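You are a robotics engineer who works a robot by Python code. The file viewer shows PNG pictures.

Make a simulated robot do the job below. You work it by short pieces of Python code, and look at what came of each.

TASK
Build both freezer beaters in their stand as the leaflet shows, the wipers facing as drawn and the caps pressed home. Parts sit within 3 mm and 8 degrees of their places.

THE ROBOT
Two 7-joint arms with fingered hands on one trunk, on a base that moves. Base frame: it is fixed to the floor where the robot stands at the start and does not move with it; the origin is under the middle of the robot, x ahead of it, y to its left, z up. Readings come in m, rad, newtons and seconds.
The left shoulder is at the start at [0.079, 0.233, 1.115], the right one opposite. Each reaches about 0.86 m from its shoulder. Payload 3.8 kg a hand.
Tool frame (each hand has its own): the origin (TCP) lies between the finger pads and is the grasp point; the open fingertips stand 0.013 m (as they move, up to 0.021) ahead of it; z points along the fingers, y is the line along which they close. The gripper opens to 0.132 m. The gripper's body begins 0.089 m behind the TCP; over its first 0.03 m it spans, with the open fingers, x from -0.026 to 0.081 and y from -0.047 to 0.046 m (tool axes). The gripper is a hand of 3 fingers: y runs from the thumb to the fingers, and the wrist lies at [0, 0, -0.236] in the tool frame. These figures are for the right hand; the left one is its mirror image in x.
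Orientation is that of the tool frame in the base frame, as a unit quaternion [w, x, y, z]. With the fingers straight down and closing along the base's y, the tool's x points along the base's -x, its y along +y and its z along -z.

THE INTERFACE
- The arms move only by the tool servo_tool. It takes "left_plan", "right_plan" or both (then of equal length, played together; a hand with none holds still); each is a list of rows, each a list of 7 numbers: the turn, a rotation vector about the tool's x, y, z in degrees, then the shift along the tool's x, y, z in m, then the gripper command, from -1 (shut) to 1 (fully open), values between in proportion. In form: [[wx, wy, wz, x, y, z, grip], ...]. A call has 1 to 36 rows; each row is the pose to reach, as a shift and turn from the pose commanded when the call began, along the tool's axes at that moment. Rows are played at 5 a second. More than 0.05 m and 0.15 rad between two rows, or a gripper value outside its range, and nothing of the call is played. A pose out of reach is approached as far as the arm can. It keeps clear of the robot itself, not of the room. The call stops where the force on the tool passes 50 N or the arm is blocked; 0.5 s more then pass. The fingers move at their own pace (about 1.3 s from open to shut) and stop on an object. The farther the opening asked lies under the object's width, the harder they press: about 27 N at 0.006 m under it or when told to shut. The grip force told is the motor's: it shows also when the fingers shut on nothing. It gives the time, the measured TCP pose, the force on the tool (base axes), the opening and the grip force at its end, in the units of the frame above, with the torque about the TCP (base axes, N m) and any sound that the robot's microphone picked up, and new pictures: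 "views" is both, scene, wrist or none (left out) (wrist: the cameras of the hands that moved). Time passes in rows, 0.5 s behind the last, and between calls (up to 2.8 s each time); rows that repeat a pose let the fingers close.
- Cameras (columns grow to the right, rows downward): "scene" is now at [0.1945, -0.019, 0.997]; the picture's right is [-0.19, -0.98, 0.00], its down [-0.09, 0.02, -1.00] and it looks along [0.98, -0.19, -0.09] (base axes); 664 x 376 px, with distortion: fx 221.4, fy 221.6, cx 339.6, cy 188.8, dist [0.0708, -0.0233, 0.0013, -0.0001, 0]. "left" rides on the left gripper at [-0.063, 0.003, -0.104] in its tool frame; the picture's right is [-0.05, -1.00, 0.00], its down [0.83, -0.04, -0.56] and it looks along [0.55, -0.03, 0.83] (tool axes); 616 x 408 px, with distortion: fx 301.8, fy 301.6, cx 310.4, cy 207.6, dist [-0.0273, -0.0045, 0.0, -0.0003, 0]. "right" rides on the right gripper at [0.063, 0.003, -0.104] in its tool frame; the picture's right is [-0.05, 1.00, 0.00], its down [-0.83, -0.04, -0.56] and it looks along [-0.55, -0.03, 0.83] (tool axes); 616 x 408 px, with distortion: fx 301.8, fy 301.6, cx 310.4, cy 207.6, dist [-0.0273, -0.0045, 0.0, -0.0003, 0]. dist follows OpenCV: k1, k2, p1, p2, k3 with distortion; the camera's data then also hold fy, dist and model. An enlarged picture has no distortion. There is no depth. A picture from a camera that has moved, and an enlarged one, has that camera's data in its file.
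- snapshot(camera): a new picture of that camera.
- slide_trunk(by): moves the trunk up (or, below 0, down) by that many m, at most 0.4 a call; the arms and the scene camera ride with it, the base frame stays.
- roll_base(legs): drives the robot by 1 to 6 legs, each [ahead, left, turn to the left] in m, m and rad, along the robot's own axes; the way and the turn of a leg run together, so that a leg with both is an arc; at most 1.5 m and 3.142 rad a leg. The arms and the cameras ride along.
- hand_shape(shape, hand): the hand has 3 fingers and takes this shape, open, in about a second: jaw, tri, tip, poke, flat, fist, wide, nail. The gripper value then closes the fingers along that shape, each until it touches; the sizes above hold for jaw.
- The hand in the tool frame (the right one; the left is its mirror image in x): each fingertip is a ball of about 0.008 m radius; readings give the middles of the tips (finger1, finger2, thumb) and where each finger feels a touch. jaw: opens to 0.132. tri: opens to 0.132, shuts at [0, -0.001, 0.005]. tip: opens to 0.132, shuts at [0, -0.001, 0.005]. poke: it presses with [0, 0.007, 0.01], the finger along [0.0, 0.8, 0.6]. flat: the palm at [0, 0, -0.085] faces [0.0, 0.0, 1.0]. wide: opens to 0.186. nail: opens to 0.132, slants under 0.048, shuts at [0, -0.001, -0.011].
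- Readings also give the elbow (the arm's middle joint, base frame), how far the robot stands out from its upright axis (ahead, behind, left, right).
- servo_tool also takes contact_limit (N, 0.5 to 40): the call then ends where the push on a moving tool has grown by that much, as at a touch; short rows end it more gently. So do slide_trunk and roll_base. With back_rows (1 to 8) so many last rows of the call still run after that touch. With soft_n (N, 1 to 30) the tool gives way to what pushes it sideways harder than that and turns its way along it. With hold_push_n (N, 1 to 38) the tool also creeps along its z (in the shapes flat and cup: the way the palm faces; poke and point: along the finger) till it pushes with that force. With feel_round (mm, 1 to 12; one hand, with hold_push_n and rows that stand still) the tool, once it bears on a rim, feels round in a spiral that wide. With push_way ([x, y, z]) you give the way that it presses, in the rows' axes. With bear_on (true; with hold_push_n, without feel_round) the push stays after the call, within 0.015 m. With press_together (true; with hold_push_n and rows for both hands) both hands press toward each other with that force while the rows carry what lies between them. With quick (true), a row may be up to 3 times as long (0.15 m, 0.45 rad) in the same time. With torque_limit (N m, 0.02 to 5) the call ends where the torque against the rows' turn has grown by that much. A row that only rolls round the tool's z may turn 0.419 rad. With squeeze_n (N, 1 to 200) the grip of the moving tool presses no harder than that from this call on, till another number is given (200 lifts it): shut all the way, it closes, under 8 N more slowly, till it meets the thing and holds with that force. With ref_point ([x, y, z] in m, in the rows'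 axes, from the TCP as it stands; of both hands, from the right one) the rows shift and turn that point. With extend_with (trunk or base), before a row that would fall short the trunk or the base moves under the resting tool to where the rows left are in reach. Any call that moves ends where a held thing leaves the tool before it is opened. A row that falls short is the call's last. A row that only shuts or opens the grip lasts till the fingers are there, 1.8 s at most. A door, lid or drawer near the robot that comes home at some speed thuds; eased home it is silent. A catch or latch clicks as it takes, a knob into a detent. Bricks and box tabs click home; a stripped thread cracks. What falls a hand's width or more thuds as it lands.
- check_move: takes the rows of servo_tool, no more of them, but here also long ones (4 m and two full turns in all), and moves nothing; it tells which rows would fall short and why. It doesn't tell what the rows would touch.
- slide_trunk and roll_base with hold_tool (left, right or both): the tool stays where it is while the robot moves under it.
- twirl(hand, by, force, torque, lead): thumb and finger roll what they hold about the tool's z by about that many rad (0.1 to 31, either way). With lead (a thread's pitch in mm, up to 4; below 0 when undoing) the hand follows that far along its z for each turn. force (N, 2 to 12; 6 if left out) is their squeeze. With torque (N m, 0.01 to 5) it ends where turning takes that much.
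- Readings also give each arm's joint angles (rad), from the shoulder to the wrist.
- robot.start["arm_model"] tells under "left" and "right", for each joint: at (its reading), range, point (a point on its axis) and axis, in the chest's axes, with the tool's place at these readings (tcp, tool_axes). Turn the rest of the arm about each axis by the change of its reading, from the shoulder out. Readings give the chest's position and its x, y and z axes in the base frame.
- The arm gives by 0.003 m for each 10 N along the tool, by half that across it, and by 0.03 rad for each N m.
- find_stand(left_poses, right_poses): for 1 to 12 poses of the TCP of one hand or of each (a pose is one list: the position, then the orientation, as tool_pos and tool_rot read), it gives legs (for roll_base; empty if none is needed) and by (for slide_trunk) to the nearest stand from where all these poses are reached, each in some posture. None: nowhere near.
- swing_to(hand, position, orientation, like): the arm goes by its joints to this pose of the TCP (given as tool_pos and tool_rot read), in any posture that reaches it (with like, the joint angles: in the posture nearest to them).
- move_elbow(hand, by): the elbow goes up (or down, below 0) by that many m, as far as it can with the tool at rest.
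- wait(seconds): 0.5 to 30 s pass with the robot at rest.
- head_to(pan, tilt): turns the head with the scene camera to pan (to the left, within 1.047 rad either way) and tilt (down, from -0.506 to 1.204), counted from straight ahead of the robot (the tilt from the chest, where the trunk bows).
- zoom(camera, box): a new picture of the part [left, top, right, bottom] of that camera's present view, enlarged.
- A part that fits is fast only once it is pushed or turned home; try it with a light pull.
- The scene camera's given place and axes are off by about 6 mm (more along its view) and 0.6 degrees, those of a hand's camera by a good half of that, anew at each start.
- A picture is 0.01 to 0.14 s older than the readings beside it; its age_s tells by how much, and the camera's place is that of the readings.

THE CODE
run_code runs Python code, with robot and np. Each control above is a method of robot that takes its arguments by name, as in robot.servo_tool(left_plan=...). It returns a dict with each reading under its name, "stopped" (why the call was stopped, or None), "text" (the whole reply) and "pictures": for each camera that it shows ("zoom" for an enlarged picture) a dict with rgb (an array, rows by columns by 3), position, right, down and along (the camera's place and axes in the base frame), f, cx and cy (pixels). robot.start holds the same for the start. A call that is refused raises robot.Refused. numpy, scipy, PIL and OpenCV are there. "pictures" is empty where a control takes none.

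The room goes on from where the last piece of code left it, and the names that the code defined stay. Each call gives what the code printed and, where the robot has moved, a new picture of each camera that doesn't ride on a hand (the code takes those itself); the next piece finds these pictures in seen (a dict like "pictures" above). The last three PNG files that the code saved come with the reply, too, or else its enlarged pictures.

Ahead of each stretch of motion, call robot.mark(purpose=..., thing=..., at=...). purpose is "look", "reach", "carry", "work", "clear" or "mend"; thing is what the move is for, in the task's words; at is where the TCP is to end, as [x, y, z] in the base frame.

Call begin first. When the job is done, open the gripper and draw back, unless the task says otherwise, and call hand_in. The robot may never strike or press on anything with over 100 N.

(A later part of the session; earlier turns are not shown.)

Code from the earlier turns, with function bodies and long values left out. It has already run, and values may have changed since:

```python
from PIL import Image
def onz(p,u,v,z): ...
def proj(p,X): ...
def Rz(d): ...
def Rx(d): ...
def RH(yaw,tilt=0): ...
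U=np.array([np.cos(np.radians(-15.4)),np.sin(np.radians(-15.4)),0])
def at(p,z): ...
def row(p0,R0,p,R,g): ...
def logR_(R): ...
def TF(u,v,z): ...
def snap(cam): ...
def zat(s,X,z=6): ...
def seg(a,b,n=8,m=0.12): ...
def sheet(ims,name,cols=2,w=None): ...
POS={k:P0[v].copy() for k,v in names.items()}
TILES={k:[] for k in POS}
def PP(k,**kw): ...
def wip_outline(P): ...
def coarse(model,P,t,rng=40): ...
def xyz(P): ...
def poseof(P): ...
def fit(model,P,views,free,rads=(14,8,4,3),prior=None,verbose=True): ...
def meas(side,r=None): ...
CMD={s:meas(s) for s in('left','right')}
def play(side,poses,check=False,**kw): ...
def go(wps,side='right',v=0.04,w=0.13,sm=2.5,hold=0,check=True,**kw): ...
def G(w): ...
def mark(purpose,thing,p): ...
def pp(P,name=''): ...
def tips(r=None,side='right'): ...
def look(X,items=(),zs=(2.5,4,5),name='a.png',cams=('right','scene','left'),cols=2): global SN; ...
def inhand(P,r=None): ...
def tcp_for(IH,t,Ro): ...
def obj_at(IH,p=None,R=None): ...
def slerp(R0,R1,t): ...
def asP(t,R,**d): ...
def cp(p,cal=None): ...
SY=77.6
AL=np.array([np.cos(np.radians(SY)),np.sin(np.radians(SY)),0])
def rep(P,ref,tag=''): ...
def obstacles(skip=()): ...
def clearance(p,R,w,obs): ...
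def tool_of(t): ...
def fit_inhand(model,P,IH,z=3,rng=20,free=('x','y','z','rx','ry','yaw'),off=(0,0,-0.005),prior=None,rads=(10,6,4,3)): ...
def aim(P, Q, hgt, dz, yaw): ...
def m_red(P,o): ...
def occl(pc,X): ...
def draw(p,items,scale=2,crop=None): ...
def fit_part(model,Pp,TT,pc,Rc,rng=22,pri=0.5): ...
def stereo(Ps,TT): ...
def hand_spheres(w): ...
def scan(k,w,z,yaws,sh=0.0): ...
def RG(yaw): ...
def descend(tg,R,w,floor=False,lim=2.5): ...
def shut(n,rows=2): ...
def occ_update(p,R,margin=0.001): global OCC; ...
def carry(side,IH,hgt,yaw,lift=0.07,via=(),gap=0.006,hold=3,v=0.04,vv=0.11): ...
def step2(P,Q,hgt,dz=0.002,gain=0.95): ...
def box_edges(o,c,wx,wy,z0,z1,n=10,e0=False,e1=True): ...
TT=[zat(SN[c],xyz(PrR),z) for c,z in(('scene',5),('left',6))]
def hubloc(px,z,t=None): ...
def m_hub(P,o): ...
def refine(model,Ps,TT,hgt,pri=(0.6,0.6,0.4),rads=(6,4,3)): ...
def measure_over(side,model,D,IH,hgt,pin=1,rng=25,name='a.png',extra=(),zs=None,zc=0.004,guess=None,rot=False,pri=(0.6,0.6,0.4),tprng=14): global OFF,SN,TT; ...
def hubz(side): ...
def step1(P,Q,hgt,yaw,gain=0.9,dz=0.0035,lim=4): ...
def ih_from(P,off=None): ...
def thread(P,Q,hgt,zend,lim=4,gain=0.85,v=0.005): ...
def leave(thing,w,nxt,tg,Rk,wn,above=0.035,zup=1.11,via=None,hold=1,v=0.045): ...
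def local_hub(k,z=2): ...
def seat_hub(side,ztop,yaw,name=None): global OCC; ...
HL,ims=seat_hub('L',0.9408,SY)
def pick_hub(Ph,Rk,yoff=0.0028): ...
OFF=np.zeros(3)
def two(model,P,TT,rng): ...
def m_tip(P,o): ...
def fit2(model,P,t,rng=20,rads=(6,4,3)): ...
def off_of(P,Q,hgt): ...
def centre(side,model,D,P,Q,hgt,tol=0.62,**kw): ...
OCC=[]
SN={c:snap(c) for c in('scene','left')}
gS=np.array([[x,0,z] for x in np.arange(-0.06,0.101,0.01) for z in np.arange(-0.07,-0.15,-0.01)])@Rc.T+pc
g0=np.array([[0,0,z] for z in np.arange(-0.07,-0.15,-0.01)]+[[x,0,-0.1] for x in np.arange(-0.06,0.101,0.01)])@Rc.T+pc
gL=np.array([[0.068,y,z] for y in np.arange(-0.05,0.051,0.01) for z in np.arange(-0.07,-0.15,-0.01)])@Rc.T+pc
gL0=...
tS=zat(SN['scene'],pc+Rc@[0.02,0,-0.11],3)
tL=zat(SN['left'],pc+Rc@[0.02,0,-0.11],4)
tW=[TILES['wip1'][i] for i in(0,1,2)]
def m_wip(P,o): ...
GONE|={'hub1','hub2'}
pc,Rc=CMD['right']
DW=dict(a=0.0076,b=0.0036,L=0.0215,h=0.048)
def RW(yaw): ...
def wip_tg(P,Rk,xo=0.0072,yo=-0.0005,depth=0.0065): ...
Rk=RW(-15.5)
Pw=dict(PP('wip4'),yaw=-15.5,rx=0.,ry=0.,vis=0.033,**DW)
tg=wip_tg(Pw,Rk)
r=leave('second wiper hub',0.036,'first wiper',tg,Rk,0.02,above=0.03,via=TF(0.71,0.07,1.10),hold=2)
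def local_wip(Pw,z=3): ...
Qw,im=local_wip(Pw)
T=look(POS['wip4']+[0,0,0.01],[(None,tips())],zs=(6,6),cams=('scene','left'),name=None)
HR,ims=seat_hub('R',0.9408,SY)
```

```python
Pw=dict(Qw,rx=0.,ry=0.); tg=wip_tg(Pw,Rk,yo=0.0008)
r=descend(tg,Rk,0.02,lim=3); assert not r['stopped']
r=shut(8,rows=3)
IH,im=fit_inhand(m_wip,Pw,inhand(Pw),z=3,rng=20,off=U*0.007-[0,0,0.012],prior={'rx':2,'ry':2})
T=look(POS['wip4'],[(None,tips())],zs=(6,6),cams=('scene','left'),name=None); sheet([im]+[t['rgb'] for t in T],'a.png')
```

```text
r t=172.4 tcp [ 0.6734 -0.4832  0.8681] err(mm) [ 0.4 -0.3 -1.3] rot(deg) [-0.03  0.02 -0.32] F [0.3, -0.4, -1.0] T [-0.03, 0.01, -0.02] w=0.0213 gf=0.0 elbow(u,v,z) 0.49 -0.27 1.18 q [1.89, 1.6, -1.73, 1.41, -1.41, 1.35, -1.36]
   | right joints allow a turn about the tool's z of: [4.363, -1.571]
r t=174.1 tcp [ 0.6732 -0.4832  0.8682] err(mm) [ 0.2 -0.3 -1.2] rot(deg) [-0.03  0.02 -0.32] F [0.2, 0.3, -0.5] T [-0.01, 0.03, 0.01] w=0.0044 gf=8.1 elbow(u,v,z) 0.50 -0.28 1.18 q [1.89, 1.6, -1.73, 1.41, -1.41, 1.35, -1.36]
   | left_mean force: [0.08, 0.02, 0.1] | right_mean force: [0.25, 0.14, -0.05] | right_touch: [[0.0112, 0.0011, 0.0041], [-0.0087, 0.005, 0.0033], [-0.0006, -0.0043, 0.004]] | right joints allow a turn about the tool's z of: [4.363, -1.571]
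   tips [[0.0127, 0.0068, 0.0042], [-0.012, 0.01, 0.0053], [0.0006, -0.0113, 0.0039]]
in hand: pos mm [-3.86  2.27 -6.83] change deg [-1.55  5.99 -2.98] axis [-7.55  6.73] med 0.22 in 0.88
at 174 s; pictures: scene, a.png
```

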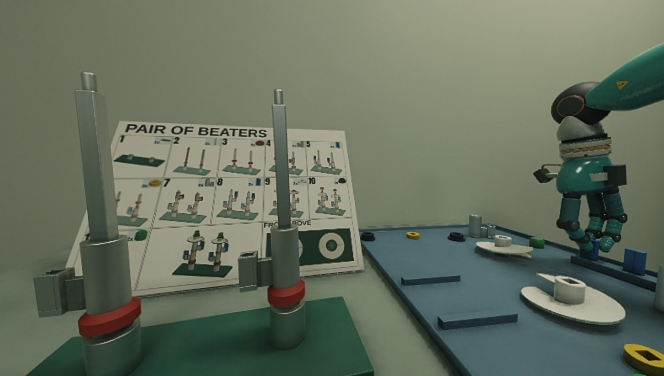

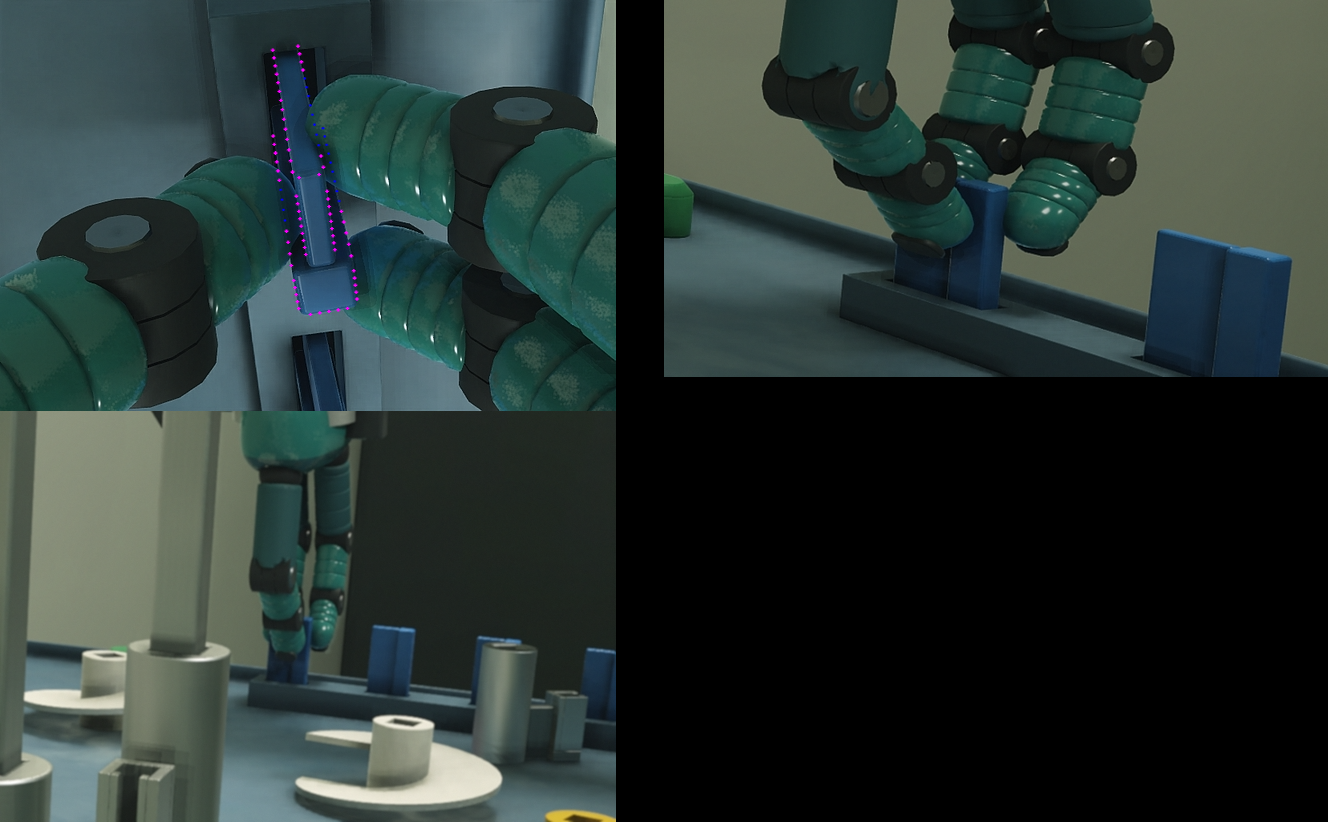

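```python
GONE.add('wip4')
IH0=inhand(Pw); IH0=(np.array([-0.005,IH0[0][1],IH0[0][2]]),IH0[1]); print(IH0[0])
RS=0.0338
def slot_of(Hq): t,R=poseof(Hq); return t+R@np.array([RS,0,-0.0232]),R
def carry_wip(IH,Hq,yaw,gap=0.010,lift=0.055,over=True,zv=1.145):
    s_,Rs=slot_of(Hq); pT,RT=tcp_for(IH,s_+[0,0,gap+0.048],Rz(yaw)); p0,R0=CMD['right']
    wps=[(p0+[0,0,0.02],R0,-1,0.01),(p0+[0,0,lift],R0,-1,0.03),(TF(0.70,0.10,zv),slerp(R0,RT,0.7),-1,0.045),(at(pT,zv-0.005),RT,-1,0.045),(pT+[0,0,0.03],RT,-1,0.035),(pT,RT,-1,0.015)]
    return go(wps,hold=2),pT
s_,_=slot_of(HL)
mark('carry','first wiper',at(s_+0.007*AL,0.94))
r,pT=carry_wip(IH0,HL,SY)
assert not r['stopped']; print(r['right_fingertips'])
Pp=asP(*obj_at(IH0,*CMD['right']),**DW); occ_update(*CMD['right'],0)
T=look(s_+[0,0,0.02]+0.005*AL,[(m_wip,Pp),(m_hub,HL)],zs=(2.5,2.8,4.5))
```

```text
[-0.005   0.0017 -0.0029]
r t=180.5 tcp [0.757  0.2151 0.9703] err(mm) [ 2.2  1.6 -1.7] rot(deg) [-0.17  0.15 -0.42] F [-0.1, 0.9, -0.3] T [0.01, 0.01, 0.05] w=0.0036 gf=8.0 elbow(u,v,z) 0.62 0.12 1.23 q [2.4, 0.26, -1.48, 1.38, -1.29, 1.48, -1.57]
   | left_mean force: [-0.15, 0.23, 0.23] | right_mean force: [0.39, -0.2, -0.02] | right_touch: [[0.0111, 0.0011, 0.0047], [-0.0087, 0.0057, 0.0046], [-0.0007, -0.0043, 0.0031]] | right joints allow a turn about the tool's z of: [5.061, -1.396]
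[[0.0117, 0.0071, 0.005], [-0.012, 0.01, 0.0053], [0.0003, -0.0099, 0.0044]]
at 181 s; pictures: scene, a.png
```

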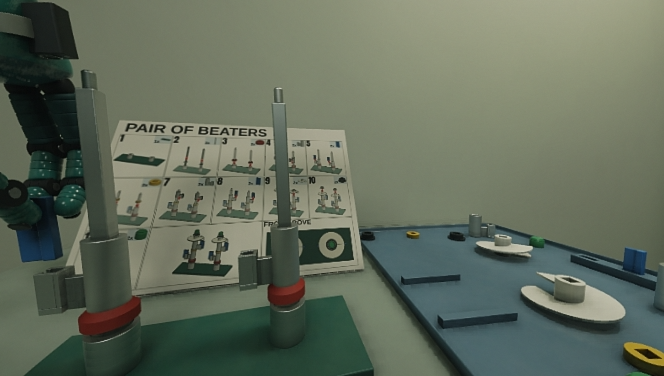

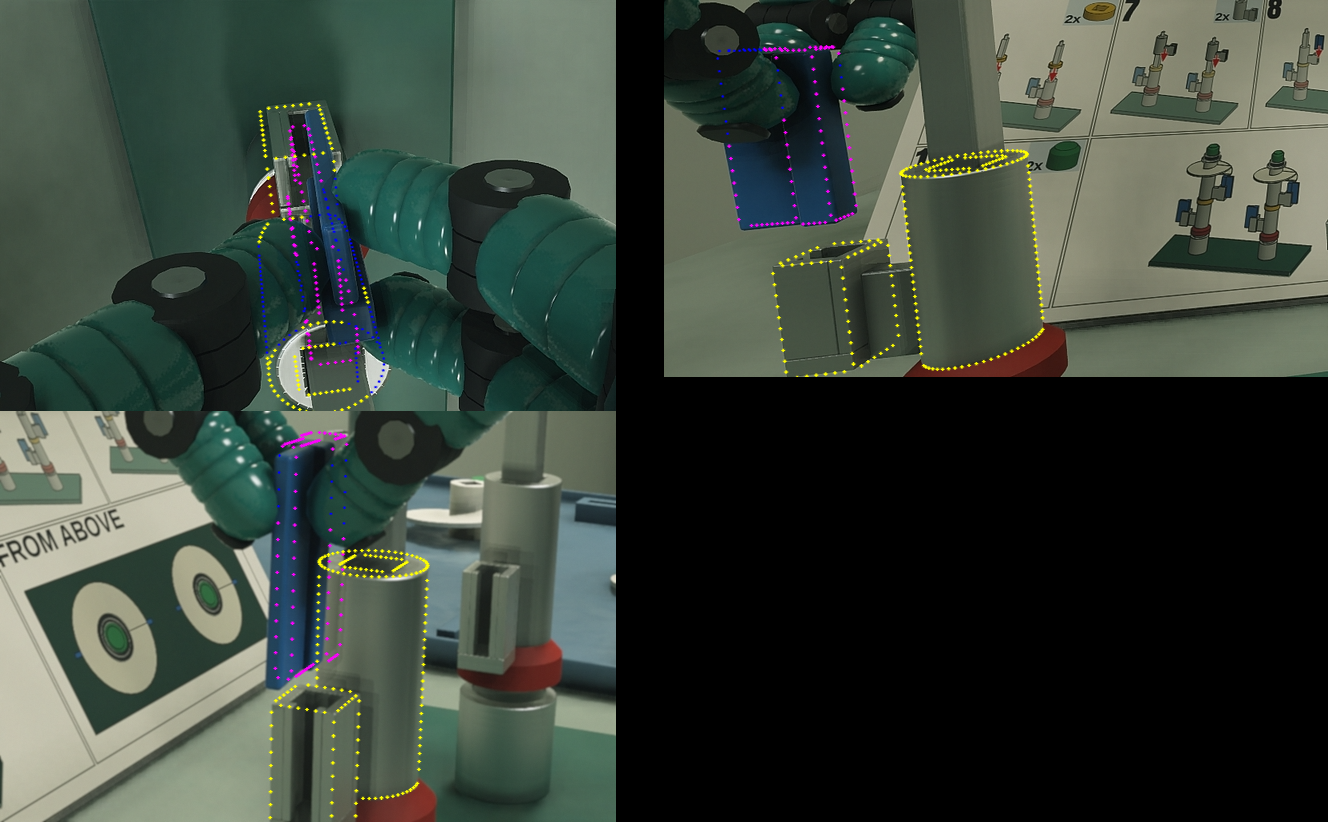

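```python
def m_wiplow(P,o):
    H=P['h']; a=P['a']/2; b=P['b']/2; L=P['L']-a; out=wip_outline(P); E=[]
    def seen(x,y):
        d=np.array([o[0]-x,o[1]-y]); d/=np.linalg.norm(d); q=np.array([x,y])+np.arange(0.0004,0.03,0.0004)[:,None]*d
        return not (((np.abs(q[:,0])<a-1e-4)&(np.abs(q[:,1])<a-1e-4))|((q[:,0]>0)&(q[:,0]<L-1e-4)&(np.abs(q[:,1])<b-1e-4))).any()
    ang=[np.arctan2(y-o[1],x-o[0]) for x,y in out]; ang=(np.array(ang)-np.arctan2(-o[1],-o[0])+np.pi)%(2*np.pi)-np.pi; sl=(ang.argmin(),ang.argmax())
    for i in(0,1,3,4,6,7):
        x,y=out[i]; e=seg((x,y,-H),(x,y,-0.002),26 if i in sl else 8,0.03); E.append(e if seen(x,y) else (e[0]*np.nan,e[1]))
    for i,n in((0,6),(2,10),(3,3),(4,10),(6,6),(7,6)):
        p,q=out[i],out[(i+1)%8]; e=seg(p+(-H,),q+(-H,),n,0.18); E.append(e if (o[2]<-H or seen((p[0]+q[0])/2,(p[1]+q[1])/2)) else (e[0]*np.nan,e[1]))
    return E
def m_slot(P,o):   # origin: middle of the cavity, on the slot's top
    E=box_edges(o,(-0.0002,0),0.0148,0.0146,-0.0318,0,14,e0=True,e1=True); oo=o+[RS,0,0]; out=[]
    for X,Tn in E:
        Y=X+[RS,0,0]; d=oo-Y; s=np.clip(-(Y[:,:2]*d[:,:2]).sum(1)/(d[:,:2]**2).sum(1),0,1); q=Y+s[:,None]*d
        hid=(np.hypot(q[:,0],q[:,1])<0.0138)&(s>0)
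        top=(np.abs(X[:,2])<1e-6)&((X[:,:2]@o[:2])<0.0)
        out.append((np.where((hid|top)[:,None],np.nan,X),Tn))
    return out
def measure_wip(SL,IH,zs,rng=25,pri=(2,2,1.0),name='a.png',cams=('scene','left'),extra=()):
    global SN,TT,OFF
    SN={c:snap(c) for c in cams}; pc,Rc=CMD['right']; pc=pc+OFF; Pp=asP(*obj_at(IH,pc,Rc),**DW); occ_update(pc,Rc,0.0005)
    TT=[zat(SN[c],xyz(SL)+[0,0,0.008]+poseof(SL)[1][:,0]*0.004,z) for c,z in zip(cams,zs)]
    Q,Qs,zq=two(m_slot,SL,TT,12)
    P,Ps,zp=two(m_wiplow,Pp,TT,rng); occ_update(pc+xyz(P)-xyz(Pp),Rc,0.0005)
    for _ in range(2):
        Ps,tot=refine(m_wiplow,Ps,TT,0.048,pri,rads=(8,5,3) if _==0 else (4,3)); P,zp=stereo(Ps,TT); Ps=[dict(p,x=P['x'],y=P['y'],z=z) for p,z in zip(Ps,zp)]
        if _==0: print('side views turn it by',tot.round(2))
    OFF=pc+xyz(P)-xyz(Pp)-CMD['right'][0]
    print('slot moved',((xyz(Q)-xyz(SL))*1000).round(2),[round(q['_in'],2) for q in Qs],'| wiper fits',[(round(q['_med'],2),round(q['_in'],2)) for q in Ps],'dz views %.2f / %.2f'%(1000*(zp[0]-zp[1]),1000*(zq[0]-zq[1])),'hand off',(OFF*1000).round(1))
    t,R=poseof(P); b=t-R[:,2]*0.048; rep(dict(P,x=b[0],y=b[1],z=b[2]),xyz(Q),'bottom vs slot:')
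    sheet(list(extra)+[draw(t,[(m_wiplow,p),(m_slot,q)],1) for t,p,q in zip(TT,Ps,Qs)],name)
    return P,Q
def wip_yaw(P,SL,z=3):
    # both from the hand's own camera, so that its errors cancel
    s=snap('right'); pt,Rt=tool_of(s); occ_update(pt,Rt,0.0005); pc,Rc=CMD['right']; t_,R_=poseof(P); ih=(Rc.T@(t_-pc-OFF),Rc.T@R_)
    W=asP(*obj_at(ih,pt,Rt),**DW); t=zat(s,xyz(W)+R_[:,0]*0.007-[0,0,0.02],z)
    W=coarse(m_wip,W,t,25); W=fit(m_wip,W,[t],['x','y','z','rx','ry','yaw'],rads=(8,5,3),verbose=False,prior={'rx':0.15,'ry':0.15})
    tw,Rw=poseof(W); rep(W,tw,'wiper by hand camera:'); return W,draw(t,[(m_wip,W)],1),(Rt.T@(tw-pt),Rt.T@Rw)
s_,Rs=slot_of(HL); SLq=asP(s_,Rs); OFF=np.zeros(3)
P,Q=measure_wip(SLq,IH0,(3.2,5.5),rng=35,pri=(2,2,2))
W,im,IHr=wip_yaw(P,Q); print(IHr[0]); sheet([im],'b.png',1)
```

```text
side views turn it by [-1.7  -1.52  2.74]
slot moved [-0.06 -0.08 -0.09] [0.85, 0.93] | wiper fits [(0.29, 0.88), (0.27, 0.87)] dz views 0.23 / -0.20 hand off [ 2.1  2.6 -1.5]
bottom vs slot: offset away 3.09 left 2.01 up 8.59 mm | lean away -1.86 left 1.31 deg | yaw-SY 2.68 | med 0.29 in 0.88
wiper by hand camera: offset away 0.00 left 0.00 up 0.00 mm | lean away -1.82 left 1.50 deg | yaw-SY 4.49 | med 0.60 in 0.88
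[-0.0036  0.0027 -0.0058]
at 181 s; pictures: a.png, b.png
```

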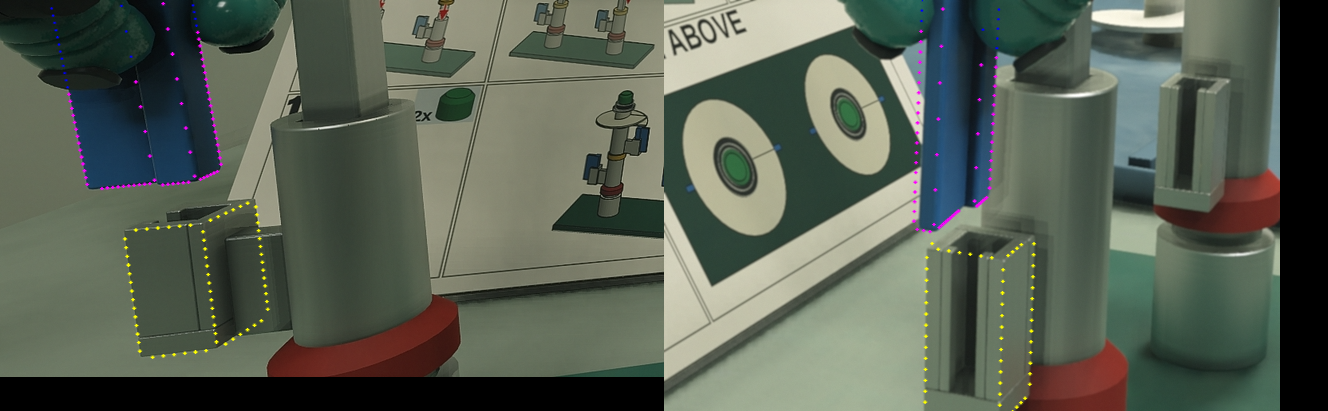

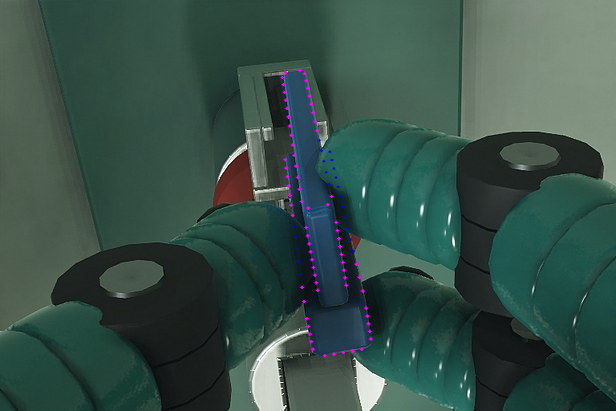

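```python
def wstep(P,Q,yaw,dz=0.003,gain=0.85):
    t,R=poseof(P); e=t-R[:,2]*0.048-xyz(Q); e[2]=0; p0,R0=CMD['right']; p1,R1=aim(P,Q,0.048,dz,yaw); p1=p1+(1-gain)*e
    return play('right',[(p0+f*(p1-p0),slerp(R0,R1,f),-1) for f in(0.25,0.55,0.8,0.93,0.99,1,1)],contact_limit=3)
t,R=poseof(P); P=dict(P,R0=Rz(0.7)@R); IHs=ih_from(P)
r=wstep(P,Q,SY,dz=0.004)
P,Q=measure_wip(Q,IHs,(3.6,6),rng=15,pri=(1,1,0.7))
```

```text
r t=182.1 tcp [0.7546 0.2118 0.965 ] err(mm) [ 1.3  0.6 -2.6] rot(deg) [-0.36  0.05 -0.3 ] F [-0.1, 0.0, 0.2] T [0.0, -0.01, 0.04] w=0.0040 gf=5.5 elbow(u,v,z) 0.62 0.11 1.23 q [2.39, 0.28, -1.48, 1.39, -1.28, 1.46, -1.52]
   | right_touch: [[0.0116, 0.0018, 0.0042], [-0.0081, 0.0049, 0.0055], [-0.0006, -0.0025, 0.0034]] | right joints allow a turn about the tool's z of: [5.061, -1.396]
side views turn it by [-0.7  -1.42 -0.23]
slot moved [0.   0.01 0.41] [0.98, 0.98] | wiper fits [(0.51, 0.68), (0.57, 0.69)] dz views 0.32 / 0.20 hand off [ 0.2  1.8 -1.9]
bottom vs slot: offset away -0.01 left -1.13 up 3.25 mm | lean away -1.63 left 0.33 deg | yaw-SY -0.32 | med 0.51 in 0.68
at 182 s; pictures: scene, a.png
```

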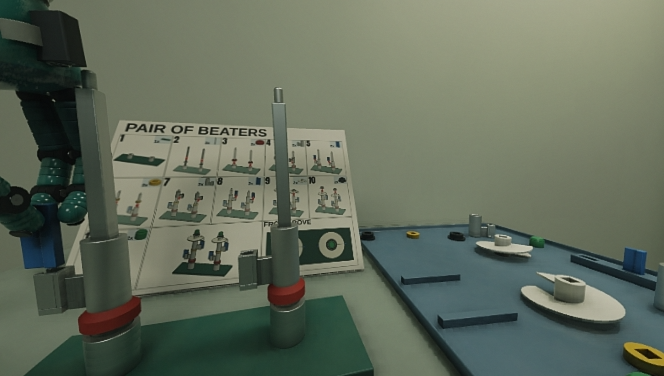

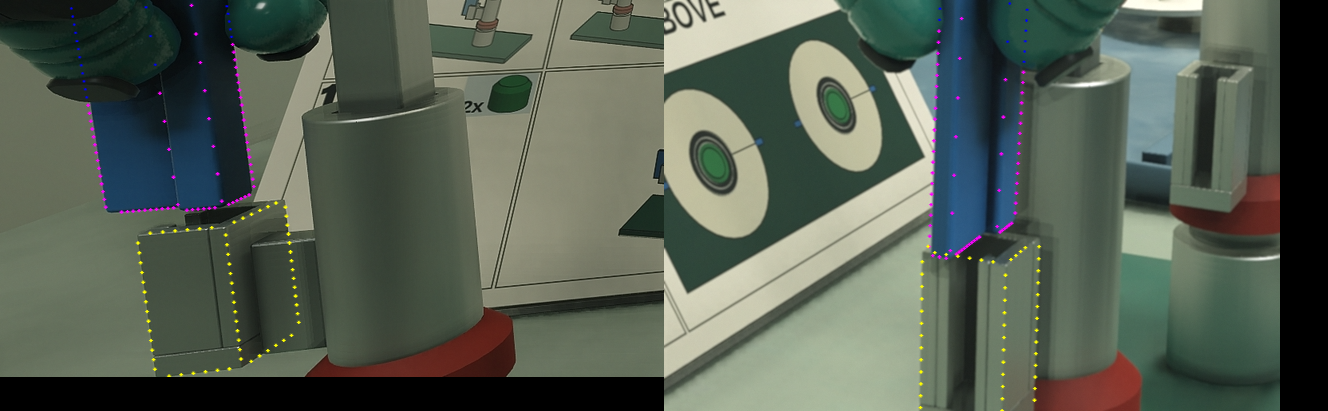

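```python
IHs=ih_from(P)
P,Q=measure_wip(Q,IHs,(3.6,6),rng=8,pri=(4,4,4))
W,im,IHr2=wip_yaw(P,Q); print(IHr2[0],np.degrees(logR_(IHr2[1]@IHr[1].T))); sheet([im],'b.png',1)
```

```text
side views turn it by [0.39 0.79 1.02]
slot moved [-0.    0.02  0.03] [0.98, 0.94] | wiper fits [(0.29, 0.87), (0.31, 0.92)] dz views 0.16 / 0.29 hand off [ 0.8  1.8 -1.9]
bottom vs slot: offset away -0.17 left -0.81 up 3.22 mm | lean away -0.67 left 0.05 deg | yaw-SY 0.93 | med 0.29 in 0.87
wiper by hand camera: offset away 0.00 left 0.00 up 0.00 mm | lean away -0.79 left 0.38 deg | yaw-SY 0.06 | med 0.59 in 0.92
[-0.0033  0.0026 -0.0067] [-0.681  -0.0731  1.1577]
at 182 s; pictures: a.png, b.png
```

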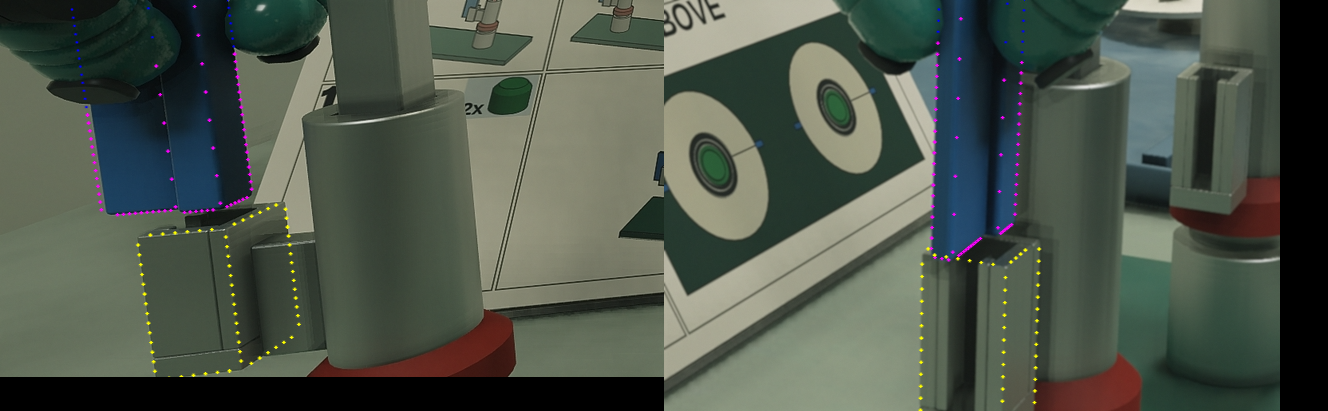

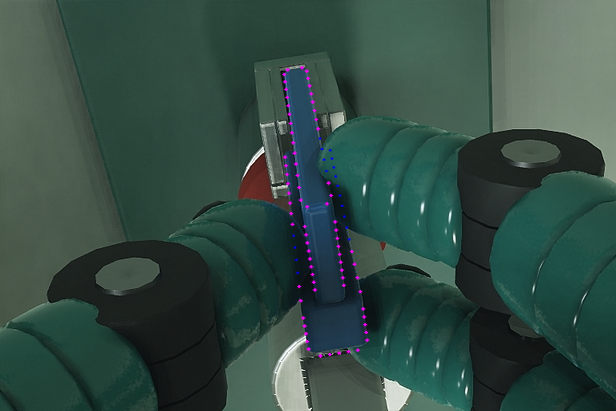

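```python
e=off_of(P,Q,0.048); zend=CMD['right'][0][2]-e[2]*0.001-0.020
r=thread(P,Q,0.048,zend,lim=3,gain=0.85,v=0.004)
T=look(xyz(Q)+[0,0,0.005],[],zs=(2.5,3,5))
```

```text
r t=184.8 tcp [0.7556 0.214  0.9438] err(mm) [ 2.   2.2 -0.6] rot(deg) [-0.33  0.21 -0.3 ] F [-0.9, 0.2, 0.1] T [0.0, 0.01, 0.0] w=0.0040 gf=5.4 elbow(u,v,z) 0.63 0.11 1.22 q [2.35, 0.26, -1.51, 1.4, -1.31, 1.43, -1.51]
   | right_touch: [[0.0108, 0.0024, 0.0038], [-0.0078, 0.0056, 0.0046], [-0.0004, -0.0032, 0.0038]] | right joints allow a turn about the tool's z of: [5.061, -1.396]
went down 23.2 of 23.2 mm
at 185 s; pictures: scene, a.png
```

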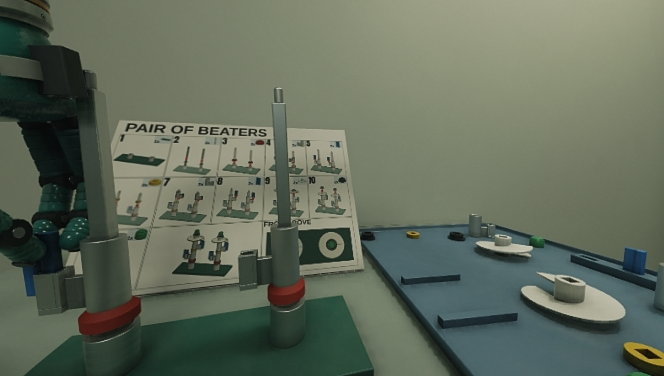

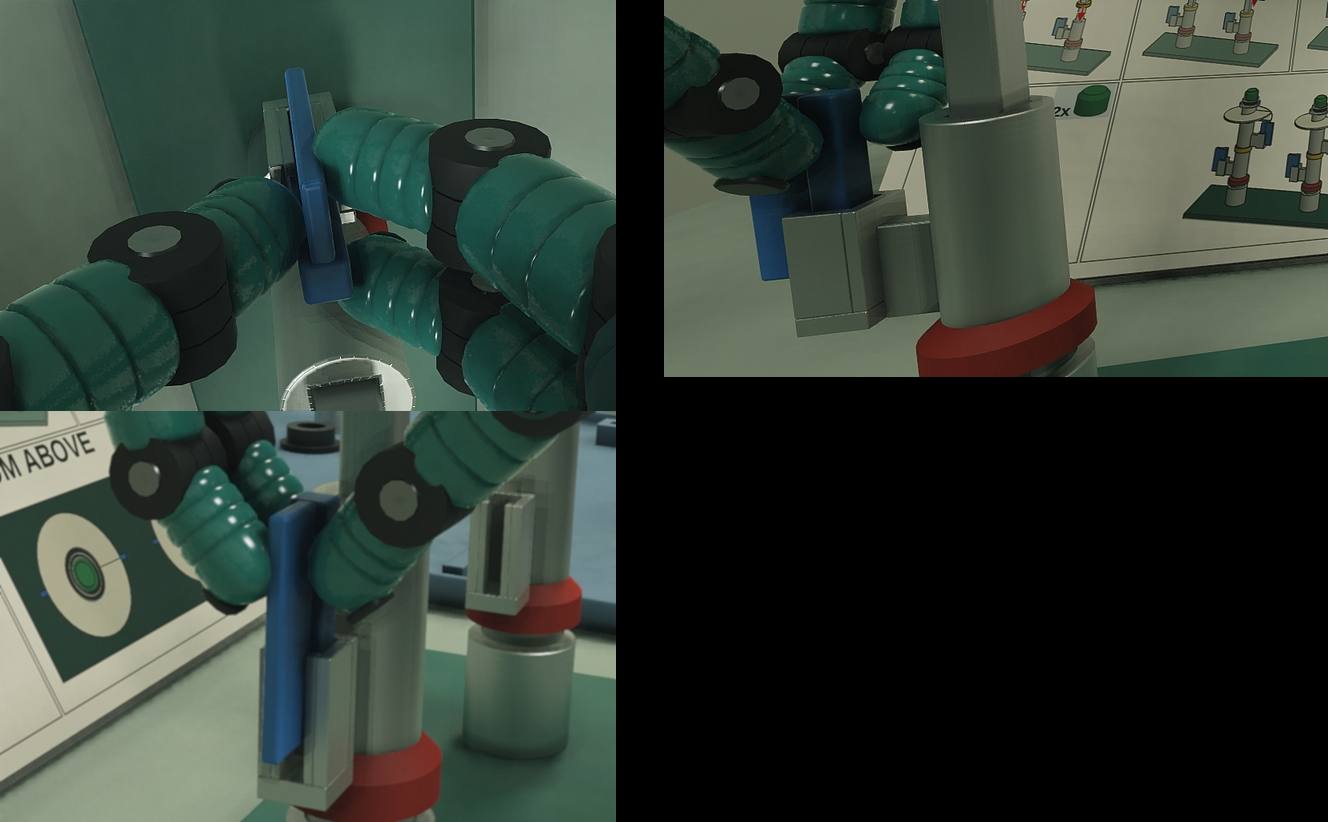

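```python
def leave_wip(thing,out,nxt,tg,Rk,wn,above=0.03,zup=1.11,via=None,hold=2):
    p0,R0=CMD['right']; mark('clear',thing,at(p0,zup))
    play('right',[(p0,R0,G(0.02))])
    mark('reach',nxt,tg)
    wps=[(p0+[0,0,0.03]+0.003*out,R0,G(0.02),0.02),(at(p0,zup+0.008)+0.005*out,R0,G(0.02),0.04),(via if via is not None else TF(0.70,0.08,zup),slerp(R0,Rk,0.5),G(wn),0.047),(tg+[0,0,above+0.07],Rk,G(wn),0.047),(tg+[0,0,above],Rk,G(wn),0.022)]
    return go(wps,hold=hold)
def seat_wip(SL,zs):
    global OCC
    OCC=[]; SN_={c:snap(c) for c in('scene','left')}; t,R=poseof(SL); W=asP(t+R[:,2]*(0.048-0.0275),R,**DW)
    TT_=[zat(SN_[c],t+R[:,0]*0.005-[0,0,0.004],z) for c,z in zip(('scene','left'),zs)]
    m=lambda P,o:m_wip(dict(P,vis=0.019),o)
    Q,Qs,_=two(m_slot,SL,TT_,12); P,Ps,zp=two(m,W,TT_,15); Ps,tot=refine(m,Ps,TT_,0.0,(2,2,3)); P,zp=stereo(Ps,TT_); rep(P,xyz(Q),'wiper top vs slot top:')
    return [draw(t_,[(m,p),(m_slot,q)],1) for t_,p,q in zip(TT_,Ps,Qs)]
SLL=Q
Rk=RW(-15.5); Pw=dict(PP('wip1'),yaw=-15.5,rx=0.,ry=0.,vis=0.033,**DW); Pw['z']=0.8716; tg=wip_tg(Pw,Rk)
r=leave_wip('first wiper',AL,'second wiper',tg,Rk,0.02)
Qw,im=local_wip(Pw)
ims=seat_wip(SLL,(2.8,5))
T=look(POS['wip1']+[0,0,0.015],[],zs=(1.6,),cams=('right',),name=None)
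sheet([im,T[0]['rgb']]+ims,'a.png')
```

```text
r t=186.0 tcp [0.7557 0.214  0.9441] err(mm) [ 2.1  2.2 -0.3] rot(deg) [-0.33  0.21 -0.46] F [-0.2, 0.4, 0.4] T [-0.01, 0.02, -0.01] w=0.0191 gf=0.1 elbow(u,v,z) 0.63 0.12 1.22 q [2.35, 0.26, -1.51, 1.4, -1.31, 1.43, -1.51]
   | left_mean force: [0.18, -0.01, -0.18] | right_mean force: [-0.22, -0.35, 0.17] | right joints allow a turn about the tool's z of: [5.061, -1.396]
r t=191.9 tcp [ 0.511  -0.437   0.8979] err(mm) [-3.   2.9 -1.7] rot(deg) [ 0.09  0.12 -0.33] F [-0.2, 0.0, 0.2] T [-0.02, 0.0, 0.03] w=0.0197 gf=0.0 elbow(u,v,z) 0.33 -0.31 1.18 q [2.14, 2.14, -1.88, 2.03, -1.53, 1.46, -1.24]
   | left_mean force: [-0.23, -0.06, 0.02] | right_mean force: [0.0, -0.26, 0.25] | right joints allow a turn about the tool's z of: [4.189, -1.745]
shift mm [ 0.3 -0.9  0. ]  x=0.5073 y=-0.4390 z=0.8716 yaw=-15.84 rx=-0.03 ry=-0.28 vis=0.0330 a=0.0076 b=0.0036 L=0.0215 h=0.0480 _med=0.42 _n=92.00 _in=0.79
wiper top vs slot top: offset away 0.68 left -0.41 up 21.43 mm | lean away -0.16 left 0.34 deg | yaw-SY -1.05 | med 0.59 in 0.64
at 192 s; pictures: scene, a.png
```

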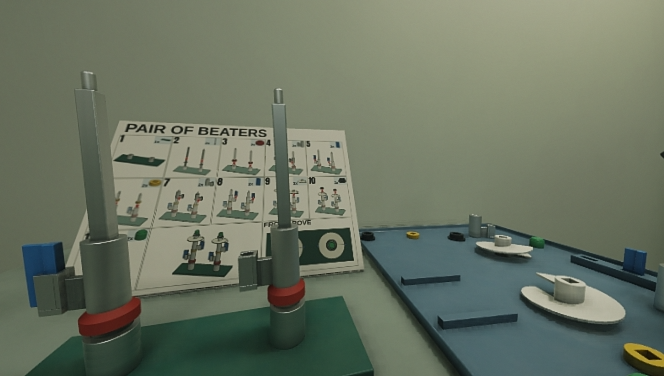

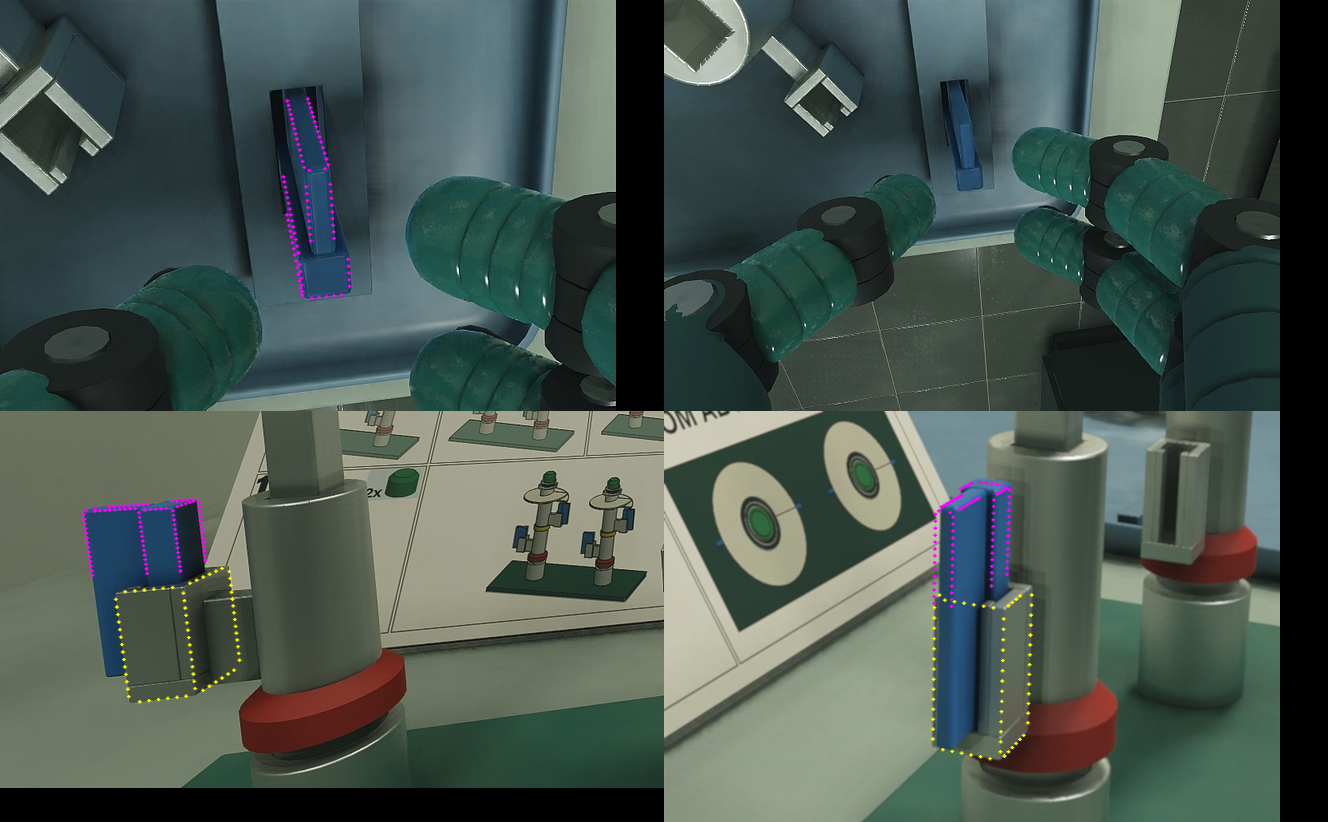

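```python
def pick_wip(Qw,Rk):
    Pw=dict(Qw,rx=0.,ry=0.); tg=wip_tg(Pw,Rk,xo=0.0085,yo=0.0008,depth=0.006)
    e=CMD['right'][0]-meas('right')[0]; tg[:2]+=0.3*e[:2]
    r=descend(tg,Rk,0.02,lim=3); assert not r['stopped']
    s=snap('right'); pt,Rt=tool_of(s); occ_update(pt,Rt); t=zat(s,xyz(Pw)+U*0.007-[0,0,0.012],3)
    Q=coarse(m_wip,Pw,t,30); c=onz(cp(t),*proj(cp(t),xyz(Q))[0],Pw['z']); Q.update(x=c[0],y=c[1],z=c[2]); Q=fit(m_wip,Q,[t],['x','y','yaw'],rads=(8,5,3),verbose=False)
    ih=Rt.T@(xyz(Q)-pt); print('before closing, wiper in hand mm',(ih*1000).round(1),Q['_in']); 
    return Q,ih,draw(t,[(m_wip,Q)],1)
Pw,ih,im=pick_wip(Qw,Rk); sheet([im],'a.png',1)
if abs(ih[0]+0.0065)<0.003 and abs(ih[1]-0.001)<0.0035: r=shut(8,rows=3)
```

```text
r t=193.7 tcp [ 0.5148 -0.4399  0.8695] err(mm) [-2.1  0.9 -0.4] rot(deg) [ 0.09  0.12 -0.33] F [0.5, -0.1, -0.3] T [0.0, 0.01, 0.04] w=0.0197 gf=0.1 elbow(u,v,z) 0.34 -0.31 1.18 q [2.09, 2.1, -1.94, 2.02, -1.56, 1.35, -1.23]
   | right joints allow a turn about the tool's z of: [4.189, -1.745]
before closing, wiper in hand mm [-7.8  1.3 -2.2] 0.6923076923076923
r t=195.3 tcp [ 0.5147 -0.4397  0.8695] err(mm) [-2.2  1.1 -0.4] rot(deg) [ 0.09  0.12 -0.33] F [0.3, -0.8, 0.6] T [0.01, 0.0, -0.03] w=0.0026 gf=5.5 elbow(u,v,z) 0.34 -0.31 1.18 q [2.09, 2.1, -1.94, 2.02, -1.56, 1.35, -1.23]
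   | left_mean force: [0.08, -0.12, 0.16] | right_mean force: [0.19, 0.12, 0.24] | right_touch: [[0.0096, 0.0021, 0.004], [-0.0122, 0.0043, 0.0047], [-0.004, -0.0036, 0.0051]] | right joints allow a turn about the tool's z of: [4.189, -1.745]
   tips [[0.0121, 0.0078, 0.0051], [-0.0121, 0.0094, 0.0057], [-0.0005, -0.0088, 0.0031]]
at 195 s; pictures: scene, a.png
```

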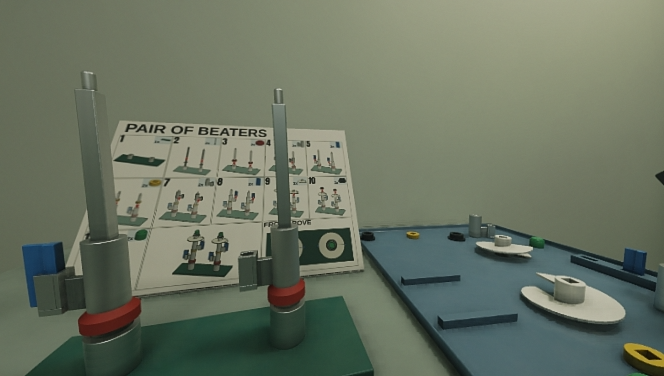

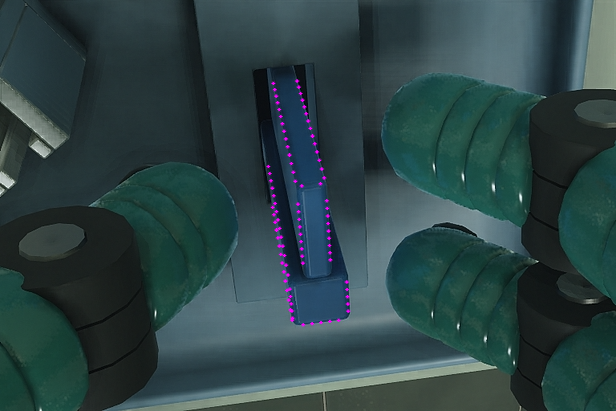

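```python
import inspect
GONE.add('wip1'); IH0=inhand(Pw); print((IH0[0]*1000).round(1))
s_,Rs=slot_of(HR); pT,RT=tcp_for(IH0,s_+[0,0,0.058],Rz(SY)); print(pT)
mark('carry','lower wiper of the right beater',pT)
r,pT=carry_wip(IH0,HR,SY)
OFF=np.zeros(3); SLq=asP(s_,Rs)
P,Q=measure_wip(SLq,IH0,(4.5,6),rng=35,pri=(2,2,2))
```

```text
[-7.9  1.  -1.7]
[0.7254 0.0812 0.9728]
r t=201.0 tcp [0.7269 0.0823 0.9707] err(mm) [ 1.5  1.1 -2.1] rot(deg) [-0.12  0.29 -0.33] F [-1.1, 0.7, -0.2] T [-0.04, 0.01, 0.0] w=0.0029 gf=5.8 elbow(u,v,z) 0.64 -0.02 1.25 q [2.35, 0.68, -1.52, 1.85, -1.32, 1.43, -1.54]
   | left_mean force: [-0.27, 0.11, -0.1] | right_mean force: [0.04, -0.07, -0.26] | right_touch: [[0.0102, 0.0018, 0.0039], [-0.0113, 0.0045, 0.0055], [-0.004, -0.0036, 0.005]] | right joints allow a turn about the tool's z of: [4.887, -1.396]
side views turn it by [ 0.36 -2.92 -0.26]
slot moved [ 0.02 -0.16 -0.17] [0.76, 0.87] | wiper fits [(0.17, 0.93), (0.23, 0.88)] dz views 0.23 / 0.28 hand off [-0.6  0.5 -1.6]
bottom vs slot: offset away 1.54 left 1.39 up 8.65 mm | lean away -2.72 left -1.01 deg | yaw-SY -0.20 | med 0.17 in 0.93
at 201 s; pictures: scene, a.png
```

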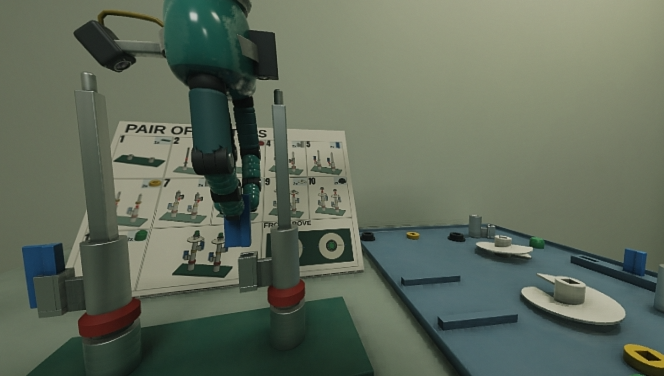

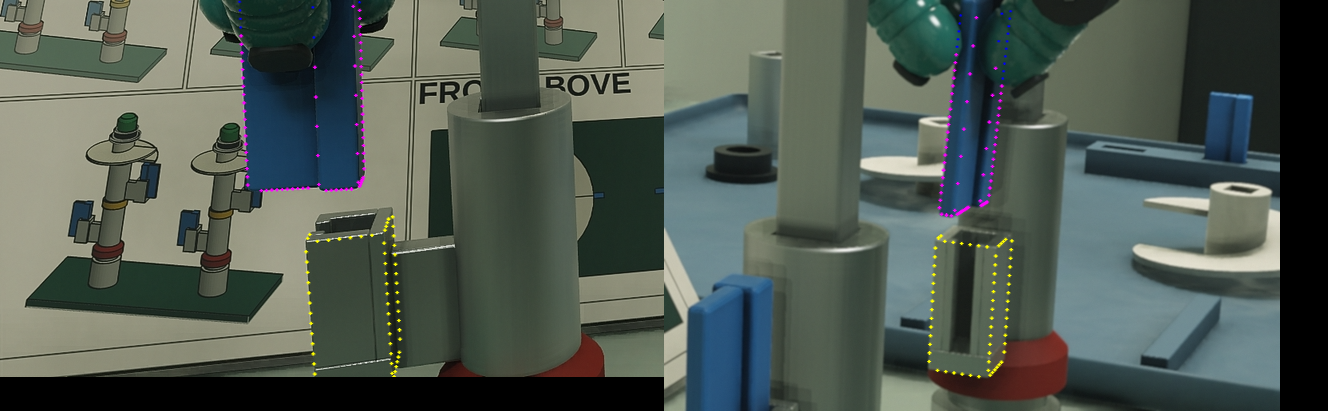

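```python
IHs=ih_from(P)
r=wstep(P,Q,SY,dz=0.004)
P,Q=measure_wip(Q,IHs,(4.5,6),rng=15,pri=(4,4,4))
```

```text
r t=202.6 tcp [0.7261 0.0814 0.966 ] err(mm) [-0.1  0.7 -2.1] rot(deg) [-0.04 -0.18 -0.48] F [0.7, 0.2, 1.4] T [0.01, 0.01, 0.0] w=0.0028 gf=5.9 elbow(u,v,z) 0.64 -0.02 1.24 q [2.34, 0.67, -1.52, 1.81, -1.29, 1.44, -1.57]
   | right_touch: [[0.0104, 0.0024, 0.0049], [-0.0107, 0.004, 0.0056], [-0.0042, -0.0043, 0.004]] | right joints allow a turn about the tool's z of: [5.061, -1.396]
side views turn it by [-1.08  0.12 -1.58]
slot moved [-0.04 -0.04 -0.11] [0.76, 0.9] | wiper fits [(0.19, 0.96), (0.29, 0.88)] dz views 0.27 / 0.22 hand off [-1.2  0.5 -0.6]
bottom vs slot: offset away -0.23 left -0.79 up 5.10 mm | lean away -0.04 left 1.12 deg | yaw-SY -1.57 | med 0.19 in 0.96
at 203 s; pictures: scene, a.png
```

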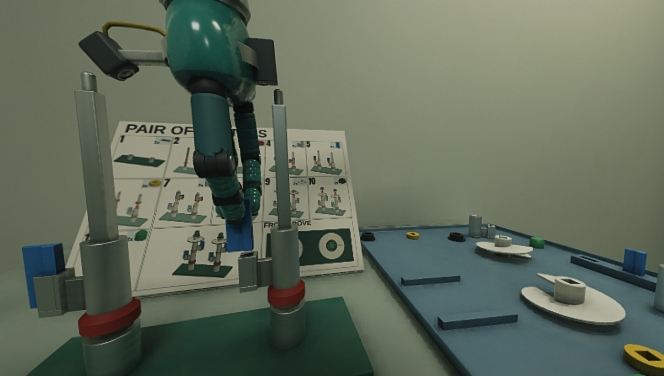

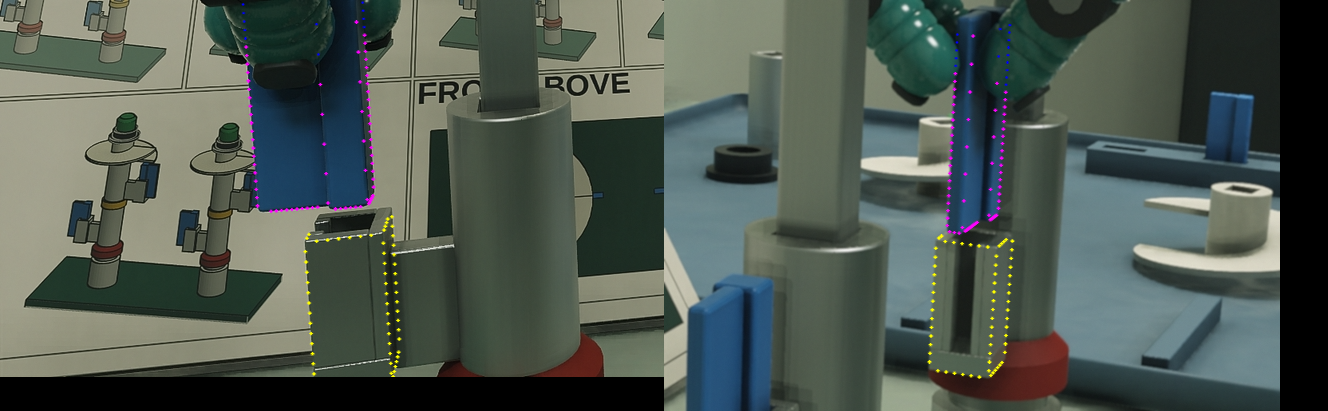

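```python
zend=CMD['right'][0][2]-0.0051-0.020
r=thread(P,Q,0.048,zend,lim=3,v=0.004)
SN={c:snap(c) for c in('scene','left')}
sheet([zat(SN[c],xyz(Q)+[0,0,0.005],z)['rgb'] for c,z in(('scene',4.5),('left',6))],'a.png')
```

```text
r t=205.8 tcp [0.729  0.0823 0.9409] err(mm) [ 2.4  1.  -2.1] rot(deg) [-0.04 -0.18 -0.48] F [0.2, -0.4, -0.7] T [-0.02, -0.01, 0.01] w=0.0026 gf=5.6 elbow(u,v,z) 0.64 -0.01 1.23 q [2.3, 0.65, -1.54, 1.82, -1.34, 1.41, -1.55]
   | right_touch: [[0.0083, 0.0024, 0.0051], [-0.0113, 0.0046, 0.0053], [-0.0037, -0.0037, 0.0039]] | right joints allow a turn about the tool's z of: [5.061, -1.396]
went down 25.1 of 25.1 mm
at 206 s; pictures: scene, a.png
```

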